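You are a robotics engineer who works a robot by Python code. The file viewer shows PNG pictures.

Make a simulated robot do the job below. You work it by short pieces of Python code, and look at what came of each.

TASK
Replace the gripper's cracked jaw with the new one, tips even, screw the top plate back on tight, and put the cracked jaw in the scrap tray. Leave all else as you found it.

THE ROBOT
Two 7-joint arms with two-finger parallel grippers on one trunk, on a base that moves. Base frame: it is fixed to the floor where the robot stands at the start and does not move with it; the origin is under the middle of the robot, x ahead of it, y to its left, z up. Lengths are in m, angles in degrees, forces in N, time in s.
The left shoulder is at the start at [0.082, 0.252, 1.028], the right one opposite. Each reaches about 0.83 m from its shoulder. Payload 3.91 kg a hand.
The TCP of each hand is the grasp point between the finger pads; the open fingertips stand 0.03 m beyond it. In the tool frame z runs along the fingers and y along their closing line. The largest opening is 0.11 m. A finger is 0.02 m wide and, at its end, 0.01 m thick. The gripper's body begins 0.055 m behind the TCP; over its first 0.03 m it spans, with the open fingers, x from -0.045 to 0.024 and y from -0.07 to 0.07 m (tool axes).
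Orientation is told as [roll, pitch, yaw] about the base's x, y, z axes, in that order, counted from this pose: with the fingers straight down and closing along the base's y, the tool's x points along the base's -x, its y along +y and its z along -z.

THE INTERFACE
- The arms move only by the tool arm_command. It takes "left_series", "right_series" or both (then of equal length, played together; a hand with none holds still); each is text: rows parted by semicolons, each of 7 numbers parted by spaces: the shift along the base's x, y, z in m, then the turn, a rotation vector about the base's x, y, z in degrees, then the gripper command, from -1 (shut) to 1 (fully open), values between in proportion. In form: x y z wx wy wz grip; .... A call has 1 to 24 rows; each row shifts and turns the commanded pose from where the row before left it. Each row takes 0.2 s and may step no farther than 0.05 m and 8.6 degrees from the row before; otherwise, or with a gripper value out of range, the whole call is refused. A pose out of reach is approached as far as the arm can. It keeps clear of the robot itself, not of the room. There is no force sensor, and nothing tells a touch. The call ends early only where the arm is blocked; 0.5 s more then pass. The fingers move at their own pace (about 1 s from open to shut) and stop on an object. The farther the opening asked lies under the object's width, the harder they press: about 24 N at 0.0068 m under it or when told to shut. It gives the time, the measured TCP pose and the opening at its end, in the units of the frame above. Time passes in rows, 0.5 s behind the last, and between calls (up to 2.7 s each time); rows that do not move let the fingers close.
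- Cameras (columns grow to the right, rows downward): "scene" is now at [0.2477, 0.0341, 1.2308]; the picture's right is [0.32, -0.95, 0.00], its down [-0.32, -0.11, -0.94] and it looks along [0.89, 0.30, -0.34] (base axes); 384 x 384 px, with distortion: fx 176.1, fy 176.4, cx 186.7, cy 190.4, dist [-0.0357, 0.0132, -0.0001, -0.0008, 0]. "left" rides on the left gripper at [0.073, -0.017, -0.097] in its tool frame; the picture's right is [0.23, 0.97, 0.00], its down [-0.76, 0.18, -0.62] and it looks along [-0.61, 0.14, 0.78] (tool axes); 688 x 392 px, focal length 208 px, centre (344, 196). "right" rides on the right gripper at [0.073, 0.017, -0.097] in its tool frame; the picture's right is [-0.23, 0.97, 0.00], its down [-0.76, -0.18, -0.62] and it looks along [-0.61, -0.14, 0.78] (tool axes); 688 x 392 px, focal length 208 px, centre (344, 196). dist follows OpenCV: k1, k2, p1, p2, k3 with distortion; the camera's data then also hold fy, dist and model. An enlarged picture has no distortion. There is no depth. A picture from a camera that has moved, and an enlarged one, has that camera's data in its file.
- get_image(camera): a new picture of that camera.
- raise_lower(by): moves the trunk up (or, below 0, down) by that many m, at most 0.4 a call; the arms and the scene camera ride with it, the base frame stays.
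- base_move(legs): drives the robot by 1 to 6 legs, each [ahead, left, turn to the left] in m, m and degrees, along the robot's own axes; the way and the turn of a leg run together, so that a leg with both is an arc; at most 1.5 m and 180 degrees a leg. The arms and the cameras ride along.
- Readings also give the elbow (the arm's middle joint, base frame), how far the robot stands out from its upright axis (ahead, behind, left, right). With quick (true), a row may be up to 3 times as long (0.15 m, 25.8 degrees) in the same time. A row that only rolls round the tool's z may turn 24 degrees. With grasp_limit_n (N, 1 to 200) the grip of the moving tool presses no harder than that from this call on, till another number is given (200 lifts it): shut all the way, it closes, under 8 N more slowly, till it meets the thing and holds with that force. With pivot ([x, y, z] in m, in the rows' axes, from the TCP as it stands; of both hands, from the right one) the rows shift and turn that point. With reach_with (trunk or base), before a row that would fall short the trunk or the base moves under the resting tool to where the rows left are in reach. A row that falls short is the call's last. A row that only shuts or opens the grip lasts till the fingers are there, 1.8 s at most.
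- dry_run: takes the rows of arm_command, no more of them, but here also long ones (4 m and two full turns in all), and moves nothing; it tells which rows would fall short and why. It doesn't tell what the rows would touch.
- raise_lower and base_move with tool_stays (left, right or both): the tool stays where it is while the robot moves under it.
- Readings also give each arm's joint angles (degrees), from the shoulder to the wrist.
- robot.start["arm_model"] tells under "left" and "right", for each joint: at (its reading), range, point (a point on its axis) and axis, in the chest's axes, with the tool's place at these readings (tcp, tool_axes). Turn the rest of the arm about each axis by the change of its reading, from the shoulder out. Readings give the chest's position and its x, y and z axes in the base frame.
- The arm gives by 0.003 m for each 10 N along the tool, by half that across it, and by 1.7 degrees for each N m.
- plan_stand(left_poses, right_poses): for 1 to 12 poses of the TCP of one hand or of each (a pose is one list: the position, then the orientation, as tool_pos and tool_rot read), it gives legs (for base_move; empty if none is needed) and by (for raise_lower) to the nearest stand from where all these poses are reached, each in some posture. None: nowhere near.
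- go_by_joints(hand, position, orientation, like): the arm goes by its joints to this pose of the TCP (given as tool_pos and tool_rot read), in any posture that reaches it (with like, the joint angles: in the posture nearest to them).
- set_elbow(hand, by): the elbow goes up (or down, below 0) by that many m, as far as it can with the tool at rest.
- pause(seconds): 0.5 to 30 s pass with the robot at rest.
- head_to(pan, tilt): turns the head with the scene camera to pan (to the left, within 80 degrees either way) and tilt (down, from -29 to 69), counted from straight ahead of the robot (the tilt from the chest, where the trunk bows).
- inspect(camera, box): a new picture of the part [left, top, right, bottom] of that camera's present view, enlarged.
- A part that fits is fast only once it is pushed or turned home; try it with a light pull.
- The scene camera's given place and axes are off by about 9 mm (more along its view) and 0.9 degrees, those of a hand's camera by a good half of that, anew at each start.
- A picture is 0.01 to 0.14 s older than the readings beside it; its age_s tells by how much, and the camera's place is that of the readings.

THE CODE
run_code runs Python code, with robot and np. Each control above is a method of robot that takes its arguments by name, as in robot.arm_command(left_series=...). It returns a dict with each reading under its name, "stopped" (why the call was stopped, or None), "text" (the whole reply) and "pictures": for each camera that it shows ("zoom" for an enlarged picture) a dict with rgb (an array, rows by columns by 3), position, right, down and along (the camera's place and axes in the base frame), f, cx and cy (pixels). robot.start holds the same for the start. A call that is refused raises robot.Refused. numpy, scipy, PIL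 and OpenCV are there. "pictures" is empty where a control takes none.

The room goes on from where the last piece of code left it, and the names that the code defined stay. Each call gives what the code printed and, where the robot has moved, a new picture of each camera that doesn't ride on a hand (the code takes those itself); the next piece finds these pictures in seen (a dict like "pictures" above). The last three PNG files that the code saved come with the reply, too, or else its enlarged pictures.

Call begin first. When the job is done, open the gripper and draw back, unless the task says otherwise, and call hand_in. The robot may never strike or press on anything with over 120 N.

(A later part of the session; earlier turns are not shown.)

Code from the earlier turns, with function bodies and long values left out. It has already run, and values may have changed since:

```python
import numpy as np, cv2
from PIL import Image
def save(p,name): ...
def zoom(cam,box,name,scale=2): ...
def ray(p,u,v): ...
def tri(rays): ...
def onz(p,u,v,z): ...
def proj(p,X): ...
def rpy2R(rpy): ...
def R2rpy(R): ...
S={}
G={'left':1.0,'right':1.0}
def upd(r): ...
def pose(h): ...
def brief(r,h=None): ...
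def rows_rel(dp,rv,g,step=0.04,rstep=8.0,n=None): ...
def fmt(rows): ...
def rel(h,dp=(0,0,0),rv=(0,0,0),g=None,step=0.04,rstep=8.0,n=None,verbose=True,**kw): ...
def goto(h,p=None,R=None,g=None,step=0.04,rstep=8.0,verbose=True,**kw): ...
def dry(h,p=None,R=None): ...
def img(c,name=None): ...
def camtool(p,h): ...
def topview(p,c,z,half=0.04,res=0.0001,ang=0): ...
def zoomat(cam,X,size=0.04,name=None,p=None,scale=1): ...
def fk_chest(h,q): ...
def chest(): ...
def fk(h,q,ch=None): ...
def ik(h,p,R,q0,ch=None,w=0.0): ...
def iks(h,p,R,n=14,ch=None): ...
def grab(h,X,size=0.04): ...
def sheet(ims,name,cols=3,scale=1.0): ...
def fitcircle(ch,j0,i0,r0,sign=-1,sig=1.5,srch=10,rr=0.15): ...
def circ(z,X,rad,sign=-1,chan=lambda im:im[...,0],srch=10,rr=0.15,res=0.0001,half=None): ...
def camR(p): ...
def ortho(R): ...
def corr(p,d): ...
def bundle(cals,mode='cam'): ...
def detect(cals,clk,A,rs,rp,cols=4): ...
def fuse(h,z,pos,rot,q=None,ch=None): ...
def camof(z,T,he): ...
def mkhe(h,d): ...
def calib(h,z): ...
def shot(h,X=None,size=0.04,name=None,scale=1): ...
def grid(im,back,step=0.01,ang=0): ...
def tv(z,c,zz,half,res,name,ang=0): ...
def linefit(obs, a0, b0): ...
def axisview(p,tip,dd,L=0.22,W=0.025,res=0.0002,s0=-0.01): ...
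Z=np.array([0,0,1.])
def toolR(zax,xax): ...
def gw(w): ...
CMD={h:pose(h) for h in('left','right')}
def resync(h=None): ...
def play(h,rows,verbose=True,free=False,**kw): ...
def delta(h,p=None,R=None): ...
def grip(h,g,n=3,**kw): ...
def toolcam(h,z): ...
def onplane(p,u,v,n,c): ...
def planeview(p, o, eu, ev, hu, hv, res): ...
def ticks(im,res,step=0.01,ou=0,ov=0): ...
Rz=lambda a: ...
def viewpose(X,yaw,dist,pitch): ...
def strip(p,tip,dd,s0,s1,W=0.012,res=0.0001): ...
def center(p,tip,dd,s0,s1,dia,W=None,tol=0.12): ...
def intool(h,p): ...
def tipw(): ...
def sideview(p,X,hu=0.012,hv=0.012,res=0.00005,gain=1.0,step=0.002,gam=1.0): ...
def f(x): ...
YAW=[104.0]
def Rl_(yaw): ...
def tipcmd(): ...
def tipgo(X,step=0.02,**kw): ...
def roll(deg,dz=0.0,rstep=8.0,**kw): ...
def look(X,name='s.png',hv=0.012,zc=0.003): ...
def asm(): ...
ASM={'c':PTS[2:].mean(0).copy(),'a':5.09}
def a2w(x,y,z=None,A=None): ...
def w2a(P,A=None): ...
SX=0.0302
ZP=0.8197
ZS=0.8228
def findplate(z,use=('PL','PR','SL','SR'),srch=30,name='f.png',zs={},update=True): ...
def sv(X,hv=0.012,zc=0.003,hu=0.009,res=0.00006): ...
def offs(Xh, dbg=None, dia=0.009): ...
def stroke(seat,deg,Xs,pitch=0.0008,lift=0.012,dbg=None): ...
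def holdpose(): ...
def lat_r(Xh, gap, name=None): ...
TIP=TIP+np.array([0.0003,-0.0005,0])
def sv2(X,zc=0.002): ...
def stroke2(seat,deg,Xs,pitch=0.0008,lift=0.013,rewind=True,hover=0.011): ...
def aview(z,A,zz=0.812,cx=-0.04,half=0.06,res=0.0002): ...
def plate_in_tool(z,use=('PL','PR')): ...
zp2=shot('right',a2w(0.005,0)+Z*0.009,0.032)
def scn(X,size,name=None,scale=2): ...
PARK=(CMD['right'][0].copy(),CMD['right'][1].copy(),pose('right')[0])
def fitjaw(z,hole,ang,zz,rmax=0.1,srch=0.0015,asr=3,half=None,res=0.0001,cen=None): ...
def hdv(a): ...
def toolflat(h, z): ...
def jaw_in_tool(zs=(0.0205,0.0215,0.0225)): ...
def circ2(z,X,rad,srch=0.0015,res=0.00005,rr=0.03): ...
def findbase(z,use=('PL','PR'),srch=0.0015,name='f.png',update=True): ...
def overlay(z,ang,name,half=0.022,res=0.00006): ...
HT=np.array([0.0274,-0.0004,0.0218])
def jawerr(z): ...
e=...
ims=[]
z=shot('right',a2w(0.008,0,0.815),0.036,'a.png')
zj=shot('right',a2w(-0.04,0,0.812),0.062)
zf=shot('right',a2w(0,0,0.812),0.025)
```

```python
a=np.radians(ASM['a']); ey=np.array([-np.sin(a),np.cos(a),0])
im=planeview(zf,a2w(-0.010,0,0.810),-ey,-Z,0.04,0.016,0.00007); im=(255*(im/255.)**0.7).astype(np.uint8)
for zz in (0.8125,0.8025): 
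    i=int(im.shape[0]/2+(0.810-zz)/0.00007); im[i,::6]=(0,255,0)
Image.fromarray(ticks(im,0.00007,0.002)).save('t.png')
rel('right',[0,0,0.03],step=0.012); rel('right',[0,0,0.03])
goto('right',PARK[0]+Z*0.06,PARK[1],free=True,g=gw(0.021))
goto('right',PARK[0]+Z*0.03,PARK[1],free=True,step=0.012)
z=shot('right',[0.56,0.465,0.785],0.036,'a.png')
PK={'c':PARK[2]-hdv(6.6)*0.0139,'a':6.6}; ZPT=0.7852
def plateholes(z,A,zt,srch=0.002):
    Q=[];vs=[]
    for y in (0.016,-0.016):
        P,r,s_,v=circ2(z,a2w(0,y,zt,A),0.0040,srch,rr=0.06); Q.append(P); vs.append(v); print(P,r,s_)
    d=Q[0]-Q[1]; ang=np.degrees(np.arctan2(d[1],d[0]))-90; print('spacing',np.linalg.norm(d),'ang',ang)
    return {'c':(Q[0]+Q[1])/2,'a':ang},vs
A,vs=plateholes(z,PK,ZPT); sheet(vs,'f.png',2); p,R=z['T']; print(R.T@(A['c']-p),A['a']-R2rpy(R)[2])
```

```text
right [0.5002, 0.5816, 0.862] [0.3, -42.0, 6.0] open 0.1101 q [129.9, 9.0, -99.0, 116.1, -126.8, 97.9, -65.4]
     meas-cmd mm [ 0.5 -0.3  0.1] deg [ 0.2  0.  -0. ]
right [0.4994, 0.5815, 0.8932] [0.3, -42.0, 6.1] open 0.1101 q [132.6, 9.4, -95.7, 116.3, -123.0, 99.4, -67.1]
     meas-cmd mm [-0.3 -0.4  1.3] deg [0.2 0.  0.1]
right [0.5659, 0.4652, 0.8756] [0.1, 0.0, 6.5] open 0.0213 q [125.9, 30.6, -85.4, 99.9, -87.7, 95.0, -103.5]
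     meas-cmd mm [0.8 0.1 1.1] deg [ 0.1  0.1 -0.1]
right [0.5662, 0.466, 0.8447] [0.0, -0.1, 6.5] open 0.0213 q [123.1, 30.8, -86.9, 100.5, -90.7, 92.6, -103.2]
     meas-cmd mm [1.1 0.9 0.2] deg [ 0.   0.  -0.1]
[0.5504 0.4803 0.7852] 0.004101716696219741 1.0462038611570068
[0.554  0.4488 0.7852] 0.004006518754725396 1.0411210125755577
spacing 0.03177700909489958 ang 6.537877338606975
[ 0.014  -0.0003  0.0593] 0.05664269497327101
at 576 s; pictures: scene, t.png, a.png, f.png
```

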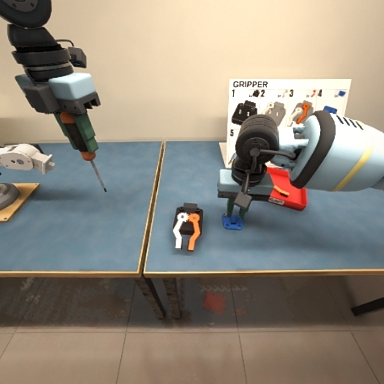

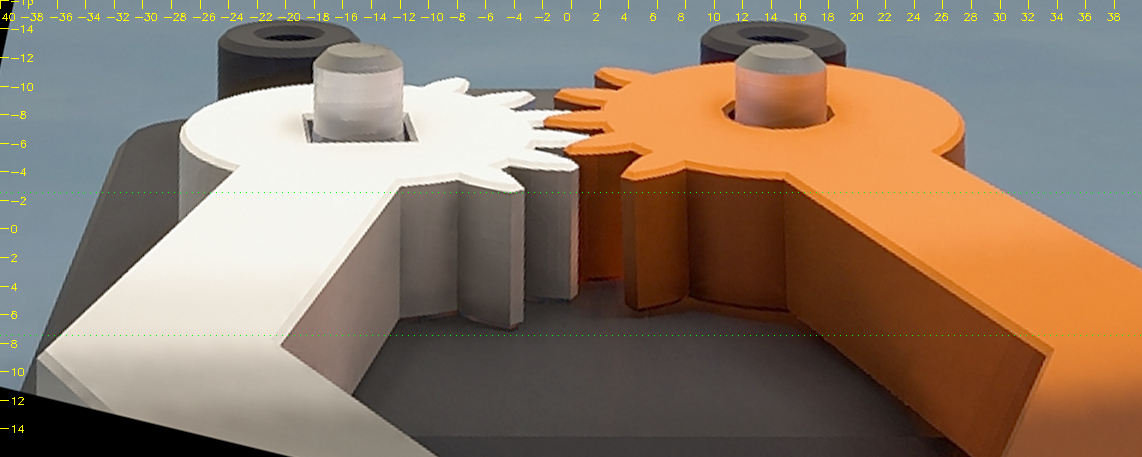

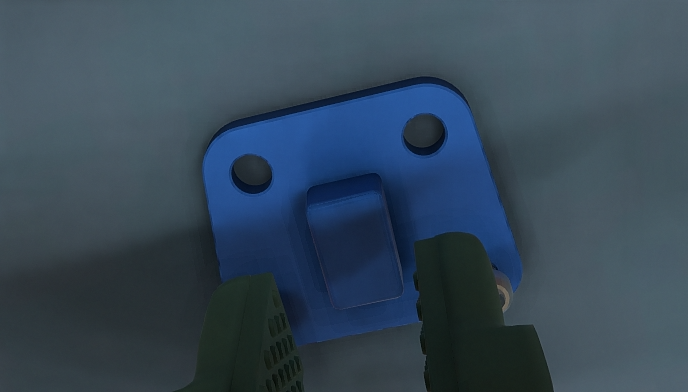

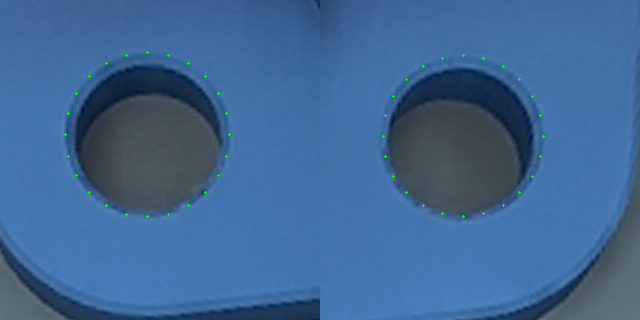

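```python
rel('right',[0,0,-0.0288],step=0.005)
grip('right',gw(0.0095),n=5)
rel('right',[0,0,0.003],step=0.001); rel('right',[0,0,0.009],step=0.0015)
rel('right',[0,0,0.02],step=0.005)
p,R=pose('right'); z=shot('right',p+R@np.array([0.008,0,0.03]),0.03,'a.png'); q=toolflat('right',z)
for zz in (0.029,0.030,0.031):
    A,vs=plateholes(q,{'c':np.array([-0.014,0,0]),'a':0},-zz,0.001); print(zz,A)
q0=toolflat('right',zp2); print('when lifted off'); A0_,vs0=plateholes(q0,{'c':np.array([-0.014,0,0]),'a':0},-0.030,0.001); print(A0_)
sheet(vs+vs0,'f.png',4)
scn(p-Z*0.03,0.045,'s.png');
```

```text
right [0.5654, 0.4657, 0.8164] [0.0, -0.1, 6.5] open 0.0213 q [121.1, 30.9, -89.4, 100.4, -93.0, 89.5, -103.4]
     meas-cmd mm [-0.   0.3  0.6] deg [ 0.   0.  -0.1]
right [0.5654, 0.4657, 0.8163] [0.0, -0.1, 6.5] open 0.0132 q [121.1, 30.9, -89.3, 100.4, -93.0, 89.5, -103.4]
     meas-cmd mm [-0.   0.3  0.5] deg [ 0.   0.  -0.1]
right [0.5647, 0.4657, 0.8183] [0.0, -0.1, 6.5] open 0.0132 q [121.3, 30.9, -89.2, 100.4, -92.8, 89.7, -103.4]
     meas-cmd mm [-0.7  0.3 -0.5] deg [ 0.   0.  -0.1]
right [0.5656, 0.4657, 0.828] [0.0, -0.1, 6.5] open 0.0132 q [122.0, 30.9, -88.6, 100.4, -92.0, 90.6, -103.4]
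     meas-cmd mm [0.2 0.3 0.2] deg [ 0.   0.  -0.1]
right [0.5652, 0.4654, 0.8482] [0.0, -0.1, 6.5] open 0.0132 q [123.7, 30.9, -87.3, 100.6, -90.2, 92.4, -103.2]
     meas-cmd mm [-0.2  0.   0.4] deg [ 0.   0.  -0.1]
[-0.0152  0.0157 -0.029 ] 0.004096560813714899 0.9828703265484937
[-0.0151 -0.0158 -0.029 ] 0.0038974538292340707 1.027680558080126
spacing 0.031519127199458055 ang 0.19716964904358747
0.029 {'c': array([-0.0151, -0.    , -0.029 ]), 'a': np.float64(0.19716964904358747)}
[-0.0147  0.0157 -0.03  ] 0.004122723196855488 0.9827676091689482
[-0.0146 -0.016  -0.03  ] 0.003913676368904657 1.0278179932890132
spacing 0.0317591729097668 ang 0.21900387327399073
0.03 {'c': array([-0.0146, -0.0002, -0.03  ]), 'a': np.float64(0.21900387327399073)}
[-0.0142  0.0157 -0.031 ] 0.004151021620884906 0.9827450299358493
[-0.0141 -0.0163 -0.031 ] 0.003944033799144541 1.0268984774992078
spacing 0.03201347813295653 ang 0.21953910672723964
0.031 {'c': array([-0.0142, -0.0003, -0.031 ]), 'a': np.float64(0.21953910672723964)}
when lifted off
[-0.0136  0.0158 -0.03  ] 0.003972638104884609 0.9874957007880527
[-0.0138 -0.0161 -0.03  ] 0.004005647012410646 1.0408948301269119
spacing 0.03192214790416694 ang -0.3457836329565538
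{'c': array([-0.0137, -0.0002, -0.03  ]), 'a': np.float64(-0.3457836329565538)}
at 582 s; pictures: scene, a.png, f.png, s.png
```

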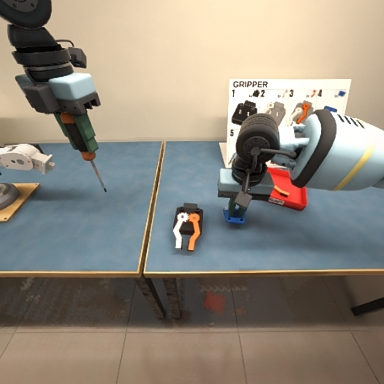

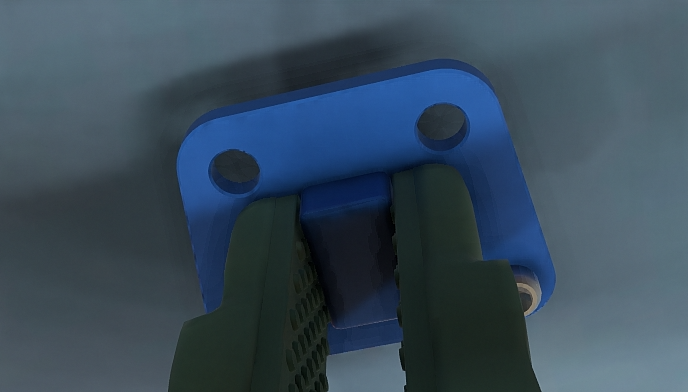

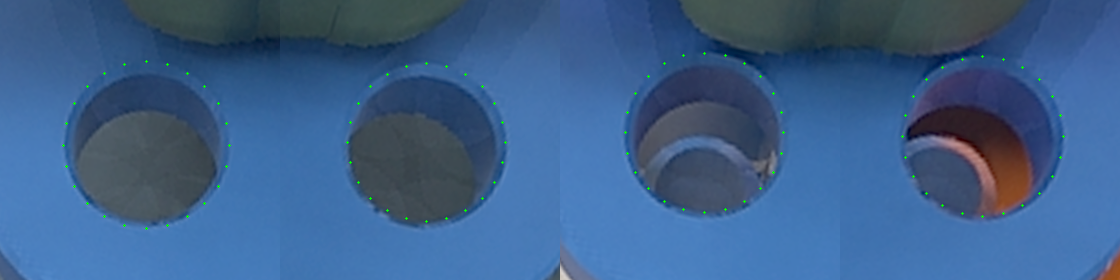

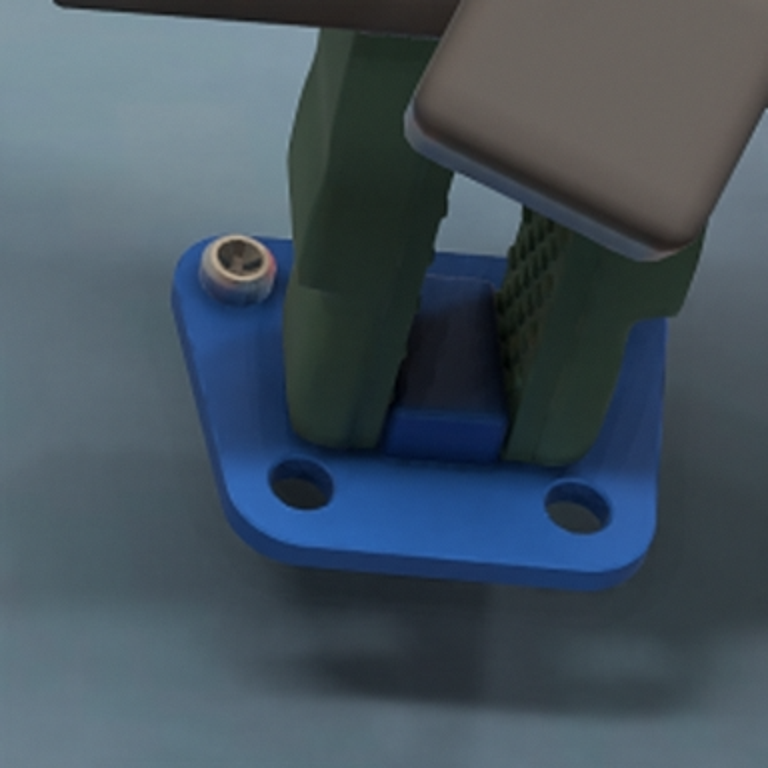

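```python
PT=np.array([0.0142,-0.0003,0.031])
rel('right',[0,0,0.025],step=0.008)
goto('right',a2w(0.0142+0.016,0,0.872),[0,0,ASM['a']],step=0.012,free=True)
goto('right',a2w(0.0142+0.016,0,0.8635),[0,0,ASM['a']],step=0.004,free=True)
def plateerr(z):
    p,R=z['T']; e=p+R@PT-a2w(0,0); da=R2rpy(R)[2]-ASM['a']; print('plate-pins mm',np.round(e[:2]*1e3,2),'top z',round((p+R@PT)[2],4),'da',round(da,2)); return e,da
z=shot('right',a2w(0.0,0,0.82),0.03,'a.png'); findbase(z,('PL','PR')); e,da=plateerr(z)
```

```text
right [0.5647, 0.4649, 0.8716] [0.0, -0.1, 6.5] open 0.0132 q [125.7, 30.7, -85.7, 100.2, -88.0, 94.7, -103.2]
     meas-cmd mm [-0.7 -0.5 -1.2] deg [ 0.   0.  -0.1]
right [0.5593, 0.5888, 0.8712] [0.0, -0.1, 6.5] open 0.0132 q [126.2, 9.7, -86.9, 80.9, -88.7, 93.7, -101.6]
     meas-cmd mm [-0.4  0.2 -0.8] deg [ 0.  -0.1  0.3]
right [0.5597, 0.5886, 0.8621] [0.0, -0.1, 6.5] open 0.0132 q [125.5, 9.8, -87.3, 81.1, -89.3, 93.1, -101.6]
     meas-cmd mm [ 0.   0.  -1.4] deg [ 0.  -0.1  0.3]
asm [0.5311 0.585 ] 6.19 res mm [0.07 0.07]
plate-pins mm [14.39  2.17] top z 0.8316 da 0.27
at 587 s; pictures: scene, a.png, f.png
```

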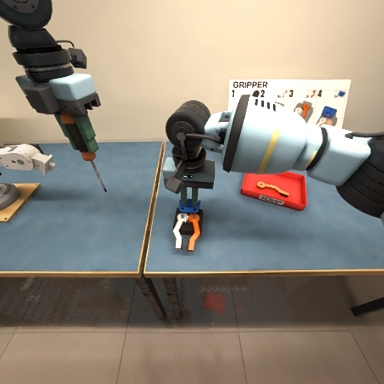

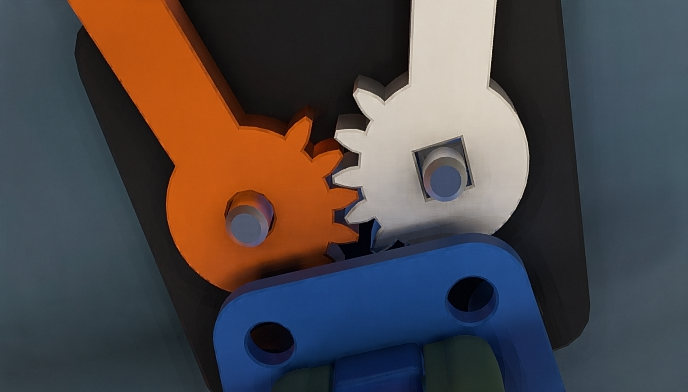

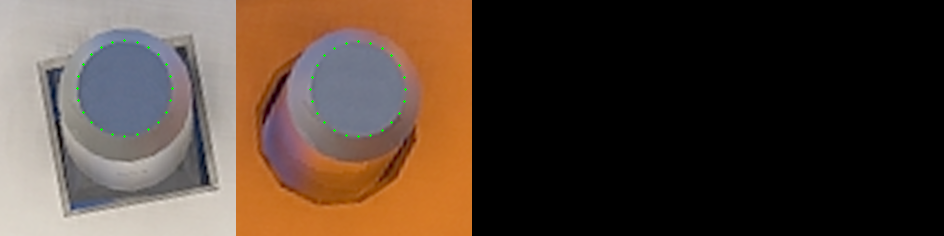

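```python
rel('right',[-e[0],-e[1],0],rv=[0,0,-0.2],step=0.004)
rel('right',[0,0,-0.0048],step=0.0015)
p,R=pose('right'); z=shot('right',p+R@np.array([0.012,0,0.031]),0.024)
def pv(z,zz): 
    q=toolflat('right',z); im=topview(q,[-0.014,0],-zz,0.026,0.00006)[0][220:650]; return (255*(im/255.)**0.7).astype(np.uint8)
sheet([pv(zp2,0.038),pv(z,0.038)],'a.png',1); e,da=plateerr(z)
```

```text
right [0.5458, 0.5867, 0.8628] [0.0, -0.1, 6.0] open 0.0132 q [125.4, 10.6, -87.2, 84.6, -89.2, 93.1, -98.3]
     meas-cmd mm [ 0.5  0.3 -0.3] deg [ 0.  -0.1 -0.1]
right [0.546, 0.5864, 0.8577] [0.0, -0.1, 6.0] open 0.0132 q [125.0, 10.6, -87.5, 84.6, -89.6, 92.8, -98.4]
     meas-cmd mm [ 0.7 -0.  -0.6] deg [ 0.  -0.1 -0.1]
plate-pins mm [ 0.26 -0.19] top z 0.8267 da -0.2
at 589 s; pictures: scene, a.png
```

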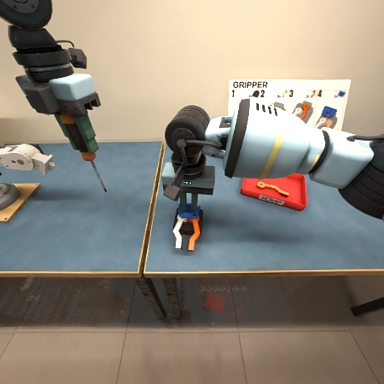

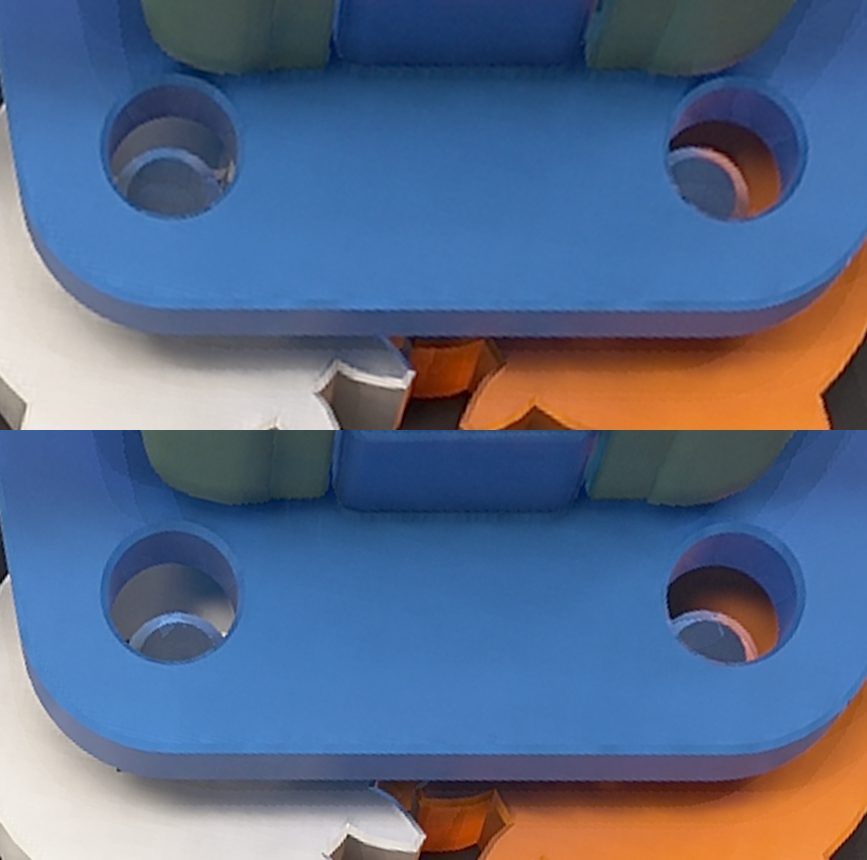

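```python
d=Rz(ASM['a'])@np.array([-0.0008,-0.00035,0]); rel('right',d+[0,0,-0.0015],step=0.001)
ims=[]
p,R=pose('right'); z=shot('right',p+R@np.array([0.012,0,0.031]),0.024); ims.append(pv(z,z['T'][0][2]-ZP))
for dz in (0.003,0.0025,0.002):
    r=rel('right',[0,0,-dz],step=0.0007)
    p,R=pose('right'); z=shot('right',p+R@np.array([0.012,0,0.031]),0.024); ims.append(pv(z,z['T'][0][2]-ZP)); plateerr(z)
    if r['e'][2]>0.002: break
sheet(ims,'a.png',2,0.7)
scn(a2w(0.015,0),0.045,'s.png');
```

```text
right [0.5448, 0.5863, 0.8561] [0.0, -0.1, 6.0] open 0.0132 q [124.9, 10.7, -87.5, 85.0, -89.7, 92.6, -98.1]
     meas-cmd mm [ 0.3  0.3 -0.7] deg [ 0.  -0.1 -0.1]
right [0.545, 0.5863, 0.8536] [0.0, -0.1, 6.0] open 0.0132 q [124.6, 10.7, -87.7, 85.0, -89.9, 92.4, -98.2]
     meas-cmd mm [ 0.5  0.3 -0.2] deg [ 0.  -0.1 -0.1]
plate-pins mm [ 0.02 -0.28] top z 0.8221 da -0.18
right [0.5448, 0.586, 0.8512] [0.0, -0.1, 6.0] open 0.0132 q [124.5, 10.7, -87.8, 84.9, -90.1, 92.3, -98.2]
     meas-cmd mm [ 0.3  0.  -0.1] deg [ 0.  -0.1 -0.1]
plate-pins mm [-0.41 -0.38] top z 0.8208 da -0.18
right [0.5447, 0.5864, 0.8501] [0.0, -0.1, 6.0] open 0.0132 q [124.4, 10.7, -87.8, 84.9, -90.2, 92.2, -98.2]
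     meas-cmd mm [0.2 0.4 0.8] deg [ 0.  -0.1 -0.1]
plate-pins mm [-0.51  0.04] top z 0.819 da -0.19
at 594 s; pictures: scene, a.png, s.png
```

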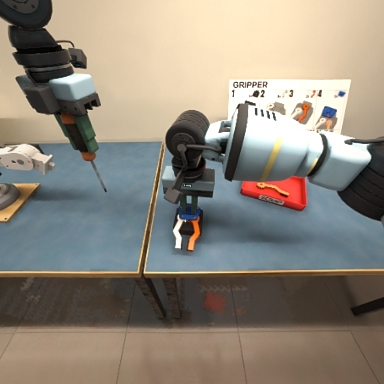

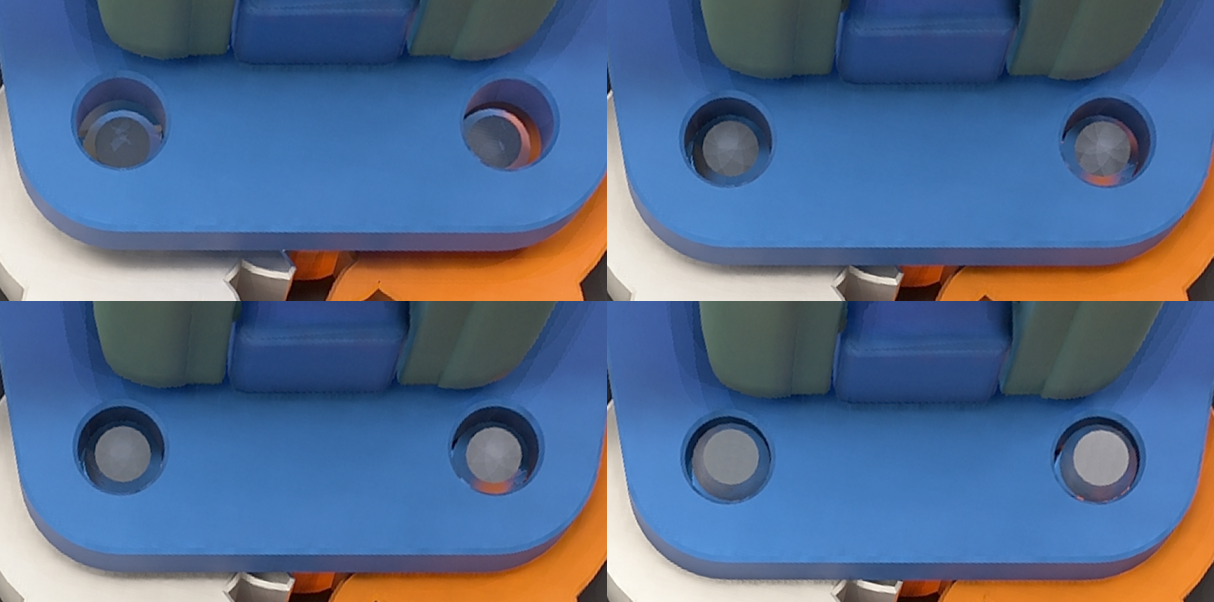

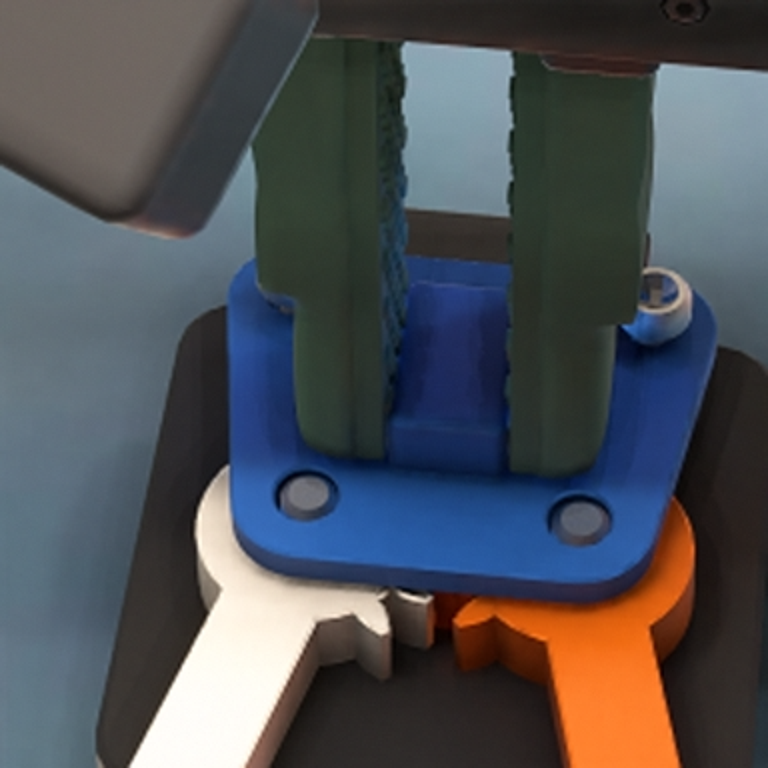

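```python
rel('right',[0,0,-0.0015],step=0.0007); rel('right',[0,0,0.001])
grip('right',gw(0.017)); grip('right',gw(0.021))
rel('right',[0,0,0.025],step=0.006); rel('right',[0.025,0,0.012],g=1)
z=shot('right',a2w(0.015,0),0.036,'a.png'); findbase(z,('PL','PR'),name=None)
Pq,Rq=holdpose()
goto('right',Pq-Rq[:,2]*0.03+Z*0.05,Rq,free=True,step=0.02)
goto('right',Pq+Z*0.012,Rq,free=True,step=0.012)
goto('right',Pq+Z*0.001,Rq,step=0.004)
zr=shot('right',a2w(SX,0,0.824),0.018); Image.fromarray(sideview(zr,a2w(SX,0,0.824),0.034,0.014,0.00006,1.3,gam=0.7)[0]).save('t.png')
```

```text
right [0.5446, 0.5863, 0.8498] [0.1, -0.2, 6.0] open 0.0132 q [124.3, 10.8, -87.8, 85.1, -90.3, 92.0, -98.1]
     meas-cmd mm [0.1 0.3 2. ] deg [ 0.1 -0.2 -0.1]
right [0.5442, 0.5862, 0.8498] [0.1, -0.2, 6.0] open 0.0132 q [124.3, 10.8, -87.9, 85.2, -90.3, 92.1, -98.1]
     meas-cmd mm [-0.3  0.2  1. ] deg [ 0.1 -0.2 -0.1]
right [0.5459, 0.5867, 0.8495] [-0.1, 0.3, 6.0] open 0.0172 q [124.2, 10.7, -87.8, 84.7, -90.0, 92.2, -98.4]
     meas-cmd mm [1.4 0.7 0.7] deg [-0.1  0.3 -0.1]
right [0.5458, 0.5868, 0.8496] [-0.1, 0.3, 6.0] open 0.0209 q [124.2, 10.7, -87.8, 84.7, -90.0, 92.2, -98.4]
     meas-cmd mm [1.3 0.8 0.8] deg [-0.1  0.3 -0.1]
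right [0.5446, 0.5854, 0.8744] [-0.1, 0.3, 6.0] open 0.0209 q [126.2, 10.5, -86.3, 84.4, -88.2, 94.3, -98.4]
     meas-cmd mm [ 0.1 -0.6  0.6] deg [-0.1  0.3 -0.1]
right [0.5699, 0.5872, 0.8866] [0.0, 0.1, 6.1] open 0.1095 q [127.3, 9.7, -85.7, 78.7, -87.9, 95.3, -103.4]
     meas-cmd mm [0.4 1.2 0.8] deg [-0.   0.1 -0. ]
asm [0.5305 0.5857] 5.92 res mm [0.08 0.08]
right [0.4991, 0.5836, 0.8853] [0.0, -41.9, 5.8] open 0.1095 q [134.0, 8.5, -98.4, 115.8, -122.3, 97.6, -65.1]
     meas-cmd mm [-0.5  1.1  0.5] deg [-0.   0.1 -0.1]
right [0.5203, 0.5858, 0.8254] [0.1, -41.8, 5.7] open 0.1095 q [128.6, 8.4, -104.8, 111.9, -129.9, 92.4, -64.7]
     meas-cmd mm [0.8 1.2 0.9] deg [ 0.1  0.2 -0.2]
right [0.5196, 0.5848, 0.8123] [0.0, -41.8, 5.8] open 0.1095 q [127.5, 8.1, -105.9, 111.6, -131.2, 91.9, -64.0]
     meas-cmd mm [ 0.1  0.2 -1.2] deg [-0.   0.2 -0.1]
at 603 s; pictures: scene, a.png, t.png
```

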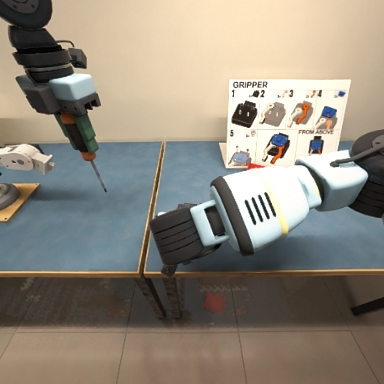

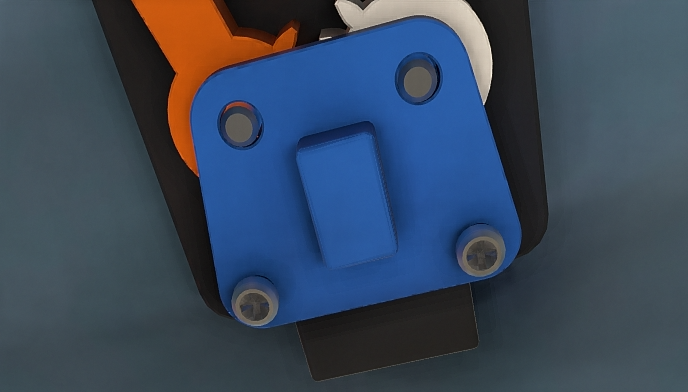

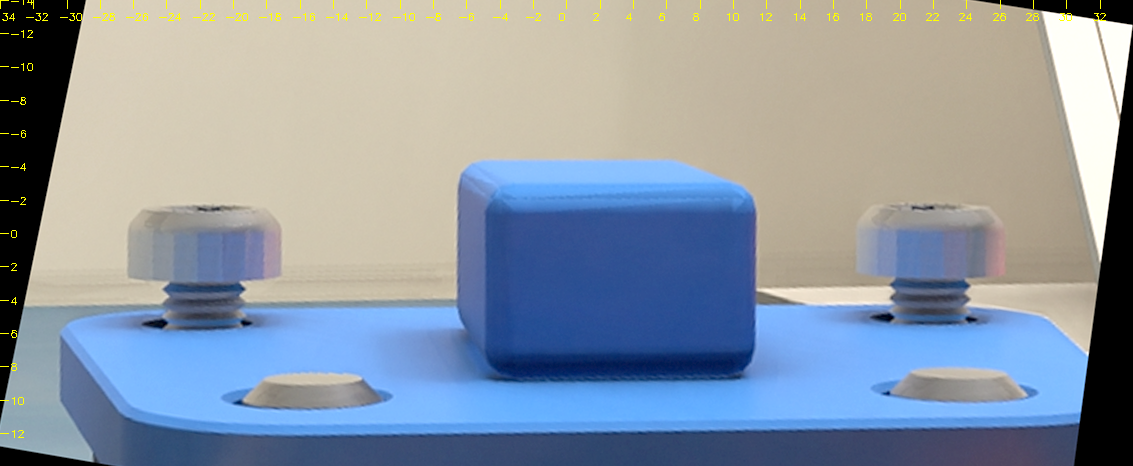

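```python
ims=[]
for y in (0.022,-0.022):
    P,r,s_,v=circ2(z,a2w(SX,y,ZS+0.003),0.0029); print(w2a(P))
    im=topview(z,P,P[2],0.005,0.000025)[0]; ims.append((255*np.clip(im/255.*1.8,0,1)).astype(np.uint8))
sheet(ims,'t.png',2)
grip('right',gw(0.082)); grip('right',-1)
resync('left'); print(YAW,S['left_joint angles'])
rel('left',rv=[0,0,270],rstep=22,free=True); YAW[0]=85
Xs=a2w(SX,0.022,ZS+0.003)
tipgo(Xs+Z*0.045,free=True); tipgo(Xs+Z*0.012,free=True,step=0.01); tipgo(Xs+Z*0.005,free=True,step=0.005)
zr,zl=look(Xs)
```

```text
[0.0299 0.022  0.0061]
[ 0.03   -0.0218  0.0061]
right [0.5196, 0.5849, 0.8123] [0.0, -41.8, 5.8] open 0.0815 q [127.5, 8.1, -105.9, 111.6, -131.2, 91.9, -64.0]
     meas-cmd mm [ 0.1  0.3 -1.2] deg [-0.   0.2 -0.1]
right [0.5196, 0.5849, 0.8123] [0.0, -41.8, 5.8] open 0.076 q [127.5, 8.1, -105.9, 111.6, -131.1, 91.9, -64.1]
     meas-cmd mm [ 0.1  0.3 -1.2] deg [-0.   0.2 -0.1]
[-185] [143.9, 36.9, -86.0, 85.8, 105.2, -106.4, -147.1]
left [0.5205, 0.8, 1.0292] [0.3, -0.1, 84.6] open 0.0289 q [157.7, 35.4, -107.6, 85.7, 116.5, -95.1, 118.2]
     meas-cmd mm [ 0.6 -0.2  0.3] deg [ 0.   0.2 -0.2]
left [0.5587, 0.608, 1.0275] [-0.2, -0.2, 85.1] open 0.0289 q [154.0, 9.3, -102.0, 72.8, 119.8, -92.6, 132.5]
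     meas-cmd mm [ 0.  -2.   0.4] deg [ 0.2 -0.2  0.1]
left [0.5581, 0.6099, 0.9939] [-0.2, -0.2, 85.1] open 0.0289 q [151.7, 10.2, -103.8, 76.4, 118.1, -88.6, 134.0]
     meas-cmd mm [-0.6 -0.1 -0.2] deg [ 0.2 -0.2  0.1]
left [0.559, 0.6096, 0.9872] [0.3, 0.0, 85.1] open 0.0289 q [150.9, 10.2, -104.0, 76.3, 117.8, -88.4, 133.8]
     meas-cmd mm [ 0.3 -0.4  0.1] deg [0.  0.3 0.1]
right-view +u [ 0.1367 -0.9906]  left-view +u [ 0.9962 -0.0872]  tip meas [0.558  0.6101 0.8305] cmd [0.5581 0.6106 0.8308]
at 613 s; pictures: scene, t.png, s.png
```

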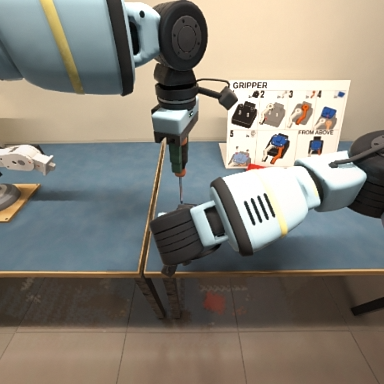

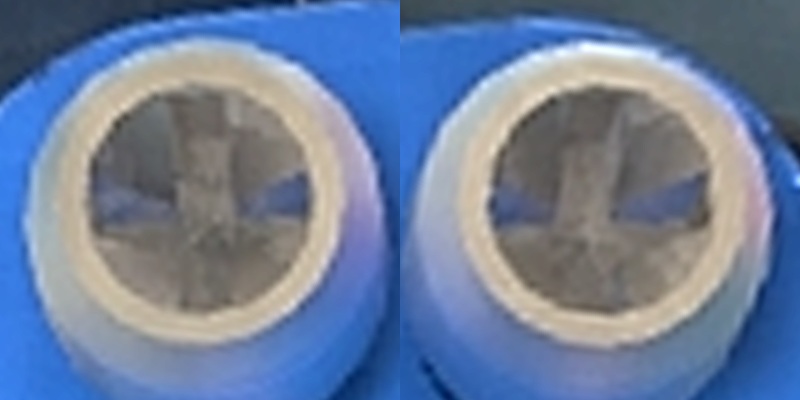

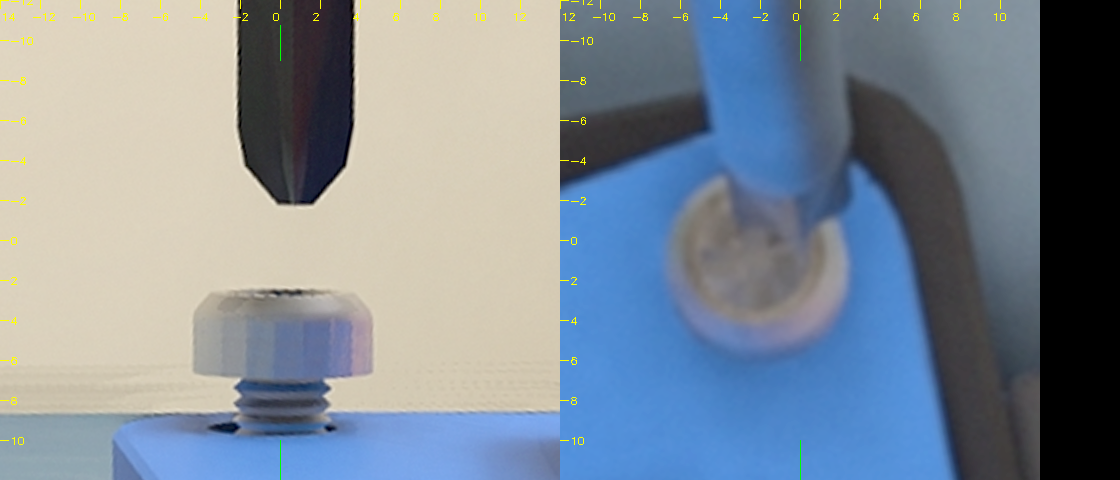

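```python
def lat_l(Xh,dbg=None):
    Xh=np.array(Xh,float); zl=shot('left',Xh,0.043); p,R=zl['T']; tp=p+R@TIP; dn=(R@TIP)/np.linalg.norm(TIP)
    Hl,r,s_,vis=circ(zl,Xh-Z*0.002,0.0045,sign=-1,srch=28,rr=0.02,half=0.01)
    Tl,w3,d3=center(zl,tp,dn,0.025,0.05,0.0058,W=0.006,tol=0.06); Tl=Tl+dn*0.0375
    v=Xh-zl['position']; e2=np.cross(v,Z); e2/=np.linalg.norm(e2)
    if dbg is not None: dbg.append(vis)
    return (Tl-Hl)@e2,e2,w3
def centre(seat,Xs,hover,gain=0.7,dbg=None,tol=0.0005,n=3):
    for k in range(n):
        tipgo([seat[0],seat[1],Xs[2]+hover],verbose=False,step=0.005)
        m1,e1,zt,dia=lat_r(Xs,0); m2,e2,w3=lat_l(Xs,dbg)
        e=np.linalg.solve(np.array([e1[:2],e2[:2]]),[m1,m2]); print('  centre e',np.round(e*1e3,2),'tip z',round(zt*1e3,1),'w3',round(w3*1e3,2))
        if np.linalg.norm(e)>0.004: raise Exception('large offset')
        seat[:2]-=gain*e
        if np.linalg.norm(e)<tol: break
def stroke3(seat,deg,Xs,pitch=0.0008,dbg=None,n=2):
    ims=[]
    centre(seat,Xs,0.004,dbg=dbg,n=n)
    tipgo(seat+Z*0.007,verbose=False,step=0.003); tipgo(seat,step=0.002,verbose=False); ims.append(sv2(Xs))
    r=roll(deg,dz=pitch*deg/360,verbose=False); print('end',S['left_joint angles'][6],np.round(r['e']*1e3,1),r['er'].round(1),'seat',seat,S['left_opening']); ims.append(sv2(Xs))
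    seat[2]+=pitch*deg/360; Xs[2]+=pitch*deg/360
    rel('left',[0,0,0.012],step=0.004,verbose=False); ims.append(sv2(Xs))
    rel('left',rv=[0,0,-deg],rstep=22,verbose=False,free=True); YAW[0]-=deg
    return ims
seat=np.array([0.5568,0.6112,ZS+0.003-0.0032-0.0025]); dbg=[]
Xs[:2]=seat[:2]+[0,-0.0006]
ims=stroke3(seat,-270,Xs,dbg=dbg,n=3)
sheet(ims,'s.png',3); sheet(dbg,'f.png',4)
```

```text
centre e [-1.3   0.12] tip z 4.0 w3 -0.15
  centre e [-0.08 -0.54] tip z 5.0 w3 -0.15
  centre e [-0.28 -0.01] tip z 4.4 w3 -0.1
end -131.2 [ 0.4 -0.4  3.6] [-0.1  0.2 -0.2] seat [0.558  0.6115 0.8201] 0.0289
at 628 s; pictures: scene, s.png, f.png
```

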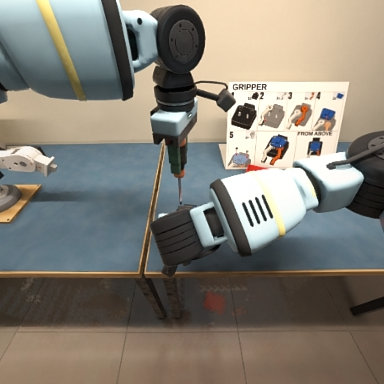

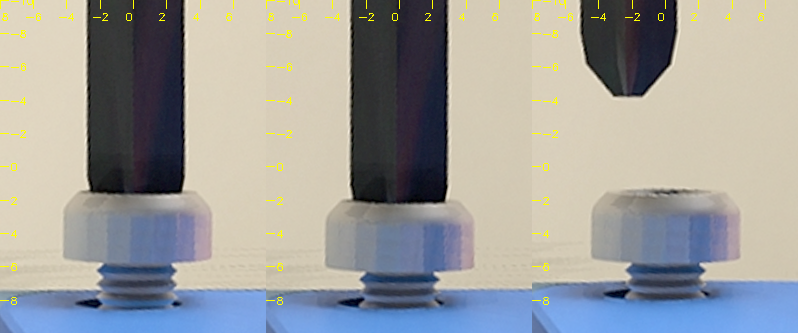

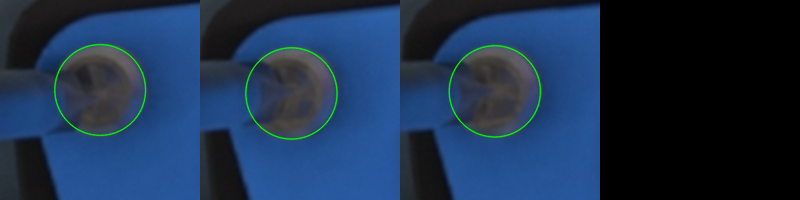

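```python
def roll(deg,dz=0.0,rstep=8.0,dxy=(0,0),**kw):
    n=int(np.ceil(abs(deg)/rstep)); rows=[]; R=CMD['left'][1]
    for k in range(n):
        R2=Rz(deg/n)@R; d=R@TIP-R2@TIP; rows.append([d[0]+dxy[0]/n,d[1]+dxy[1]/n,d[2]+dz/n,0,0,deg/n,G['left']]); R=R2
    YAW[0]+=deg
    return play('left',rows,**kw)
DRIFT=np.array([0.0002,-0.0012])/-270
def stroke3(seat,deg,Xs,pitch=0.0008,dbg=None,n=2):
    ims=[]
    centre(seat,Xs,0.004,dbg=dbg,n=n,gain=0.6,tol=0.0007)
    tipgo(seat+Z*0.007,verbose=False,step=0.003); tipgo(seat,step=0.002,verbose=False); ims.append(sv2(Xs))
    r=roll(deg,dz=pitch*deg/360,dxy=DRIFT*deg,verbose=False); print('end',S['left_joint angles'][6],np.round(r['e']*1e3,1),r['er'].round(1),'seat',seat,S['left_opening']); ims.append(sv2(Xs))
    seat[2]+=pitch*deg/360; Xs[2]+=pitch*deg/360
    rel('left',[0,0,0.012],step=0.004,verbose=False); ims.append(sv2(Xs))
    rel('left',rv=[0,0,-deg],rstep=22,verbose=False,free=True); YAW[0]-=deg
    return ims
ims=[]
for k in range(3): ims+=stroke3(seat,-270,Xs)
sheet(ims,'s.png',3)
```

```text
centre e [1.07 0.85] tip z 5.1 w3 -0.1
  centre e [0.24 0.51] tip z 4.2 w3 -0.15
end -130.5 [0.7 0.4 3.2] [ 0.3 -0.3  0. ] seat [0.5572 0.6107 0.8195] 0.0289
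  centre e [-0.88 -0.93] tip z 5.2 w3 -0.15
  centre e [-1.05 -0.25] tip z 5.0 w3 -0.15
end -131.0 [-0.1  0.6  4.2] [-0.2  0.4  0.2] seat [0.5583 0.6114 0.8189] 0.0289
  centre e [-0.15  0.36] tip z 5.5 w3 -0.15
end -130.3 [-0.2  0.6  2.4] [-0.1 -0.2  0.1] seat [0.5584 0.6112 0.8183] 0.0289
at 670 s; pictures: scene, s.png
```

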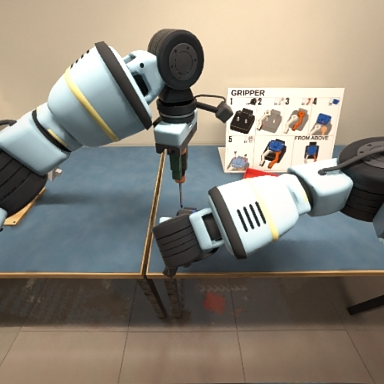

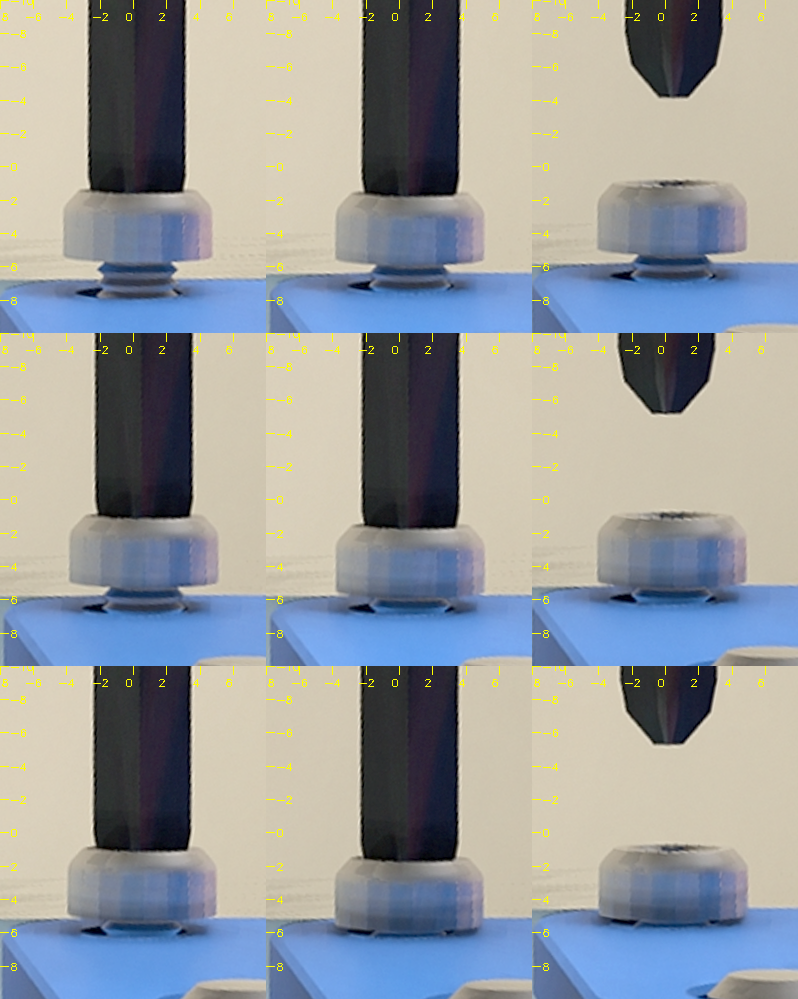

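```python
print(S['left_joint angles'],S['left_elbow'],S['chest position'],S['right_tool_pos'],S['right_tool_rot'],S['right_opening'])
seatL,XsL=seat.copy(),Xs.copy()
off=a2w(SX,-0.022)-a2w(SX,0.022)
tipgo(seat+Z*0.025,step=0.008)
seat=seatL+off; seat[2]=ZS+0.003-0.0032-0.0025; Xs=XsL+off; Xs[2]=ZS+0.003
tipgo(seat+Z*0.023,step=0.012,free=True); tipgo(seat+Z*0.011,step=0.005,free=True)
zr,zl=look(Xs)
```

```text
[123.5, 9.3, -68.6, 77.6, 85.9, -111.0, 139.1] [0.3682, 0.8244, 1.07] [0.0928, 0.4751, 1.0644] [0.5188, 0.5842, 0.8133] [0.0, -41.8, 5.8] 0.0759
left [0.5585, 0.6116, 0.9993] [-0.1, 0.2, 85.1] open 0.0289 q [126.8, 9.5, -70.3, 76.8, 89.2, -110.4, 139.3]
     meas-cmd mm [-0.4  1.2  0.3] deg [-0.2 -0.1  0.1]
left [0.5638, 0.5674, 0.9982] [-0.1, 0.1, 85.1] open 0.0289 q [134.1, 4.0, -77.8, 71.2, 95.9, -105.3, 140.7]
     meas-cmd mm [ 0.4  0.7 -1.2] deg [-0.1 -0.1  0.1]
left [0.5639, 0.5677, 0.9883] [-0.1, 0.2, 85.1] open 0.0289 q [135.2, 4.6, -81.4, 72.1, 98.2, -102.3, 140.7]
     meas-cmd mm [0.5 1.  0.9] deg [-0.2 -0.1  0.1]
right-view +u [-0.1345 -0.9909]  left-view +u [ 0.9962 -0.0872]  tip meas [0.5637 0.567  0.8323] cmd [0.5632 0.5675 0.8314]
at 673 s; pictures: scene, s.png
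```

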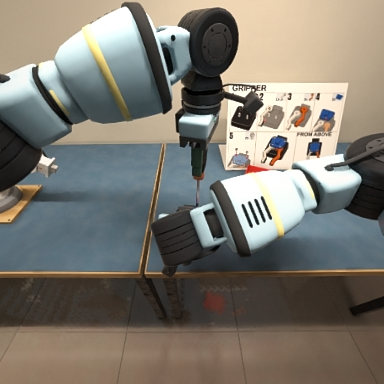

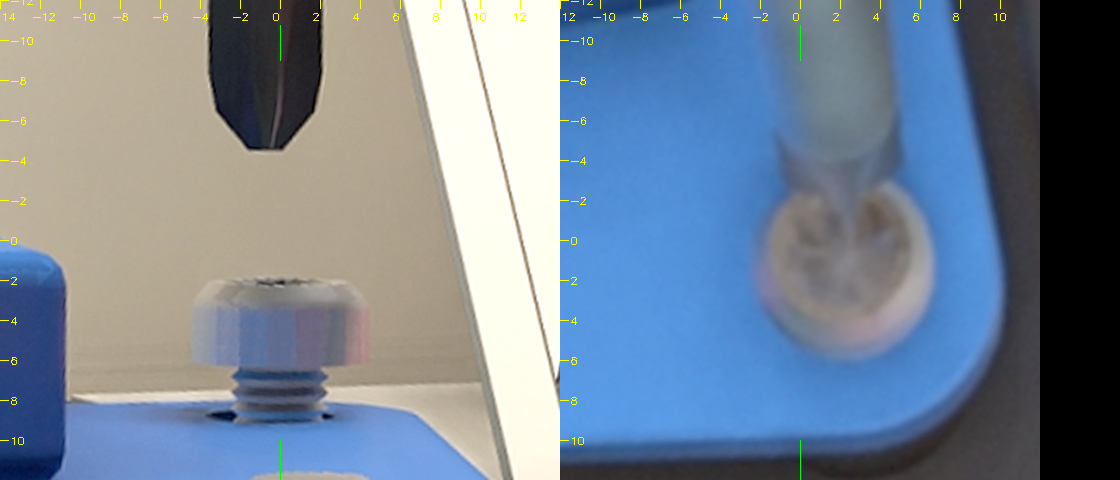

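```python
Xs[0]+=0.002
ims=[]
for k in range(4): ims+=stroke3(seat,-270,Xs)
sheet(ims,'s.png',6,0.8)
```

```text
centre e [0.29 0.09] tip z 5.6 w3 0.15
end -128.5 [-1.1  0.7  3.5] [-0.1 -0.2 -0.1] seat [0.5628 0.5674 0.8201] 0.0289
  centre e [-1.02  0.19] tip z 6.1 w3 0.05
  centre e [-1.1   0.17] tip z 5.6 w3 0.0
end -129.3 [-2.   0.   3.6] [ 0.   0.3 -0.1] seat [0.5641 0.5671 0.8195] 0.0289
  centre e [ 1.2  -0.29] tip z 5.9 w3 0.1
  centre e [0.54 0.33] tip z 5.2 w3 0.05
end -128.6 [-1.2  0.6  2.9] [-0.  -0.1 -0.1] seat [0.563  0.5671 0.8189] 0.0289
  centre e [-1.05  0.37] tip z 5.1 w3 0.05
  centre e [-0.24  0.21] tip z 5.2 w3 0.05
end -128.9 [-1.4  2.   4. ] [ 0.   0.2 -0.1] seat [0.5638 0.5668 0.8183] 0.0289
at 730 s; pictures: scene, s.png
```

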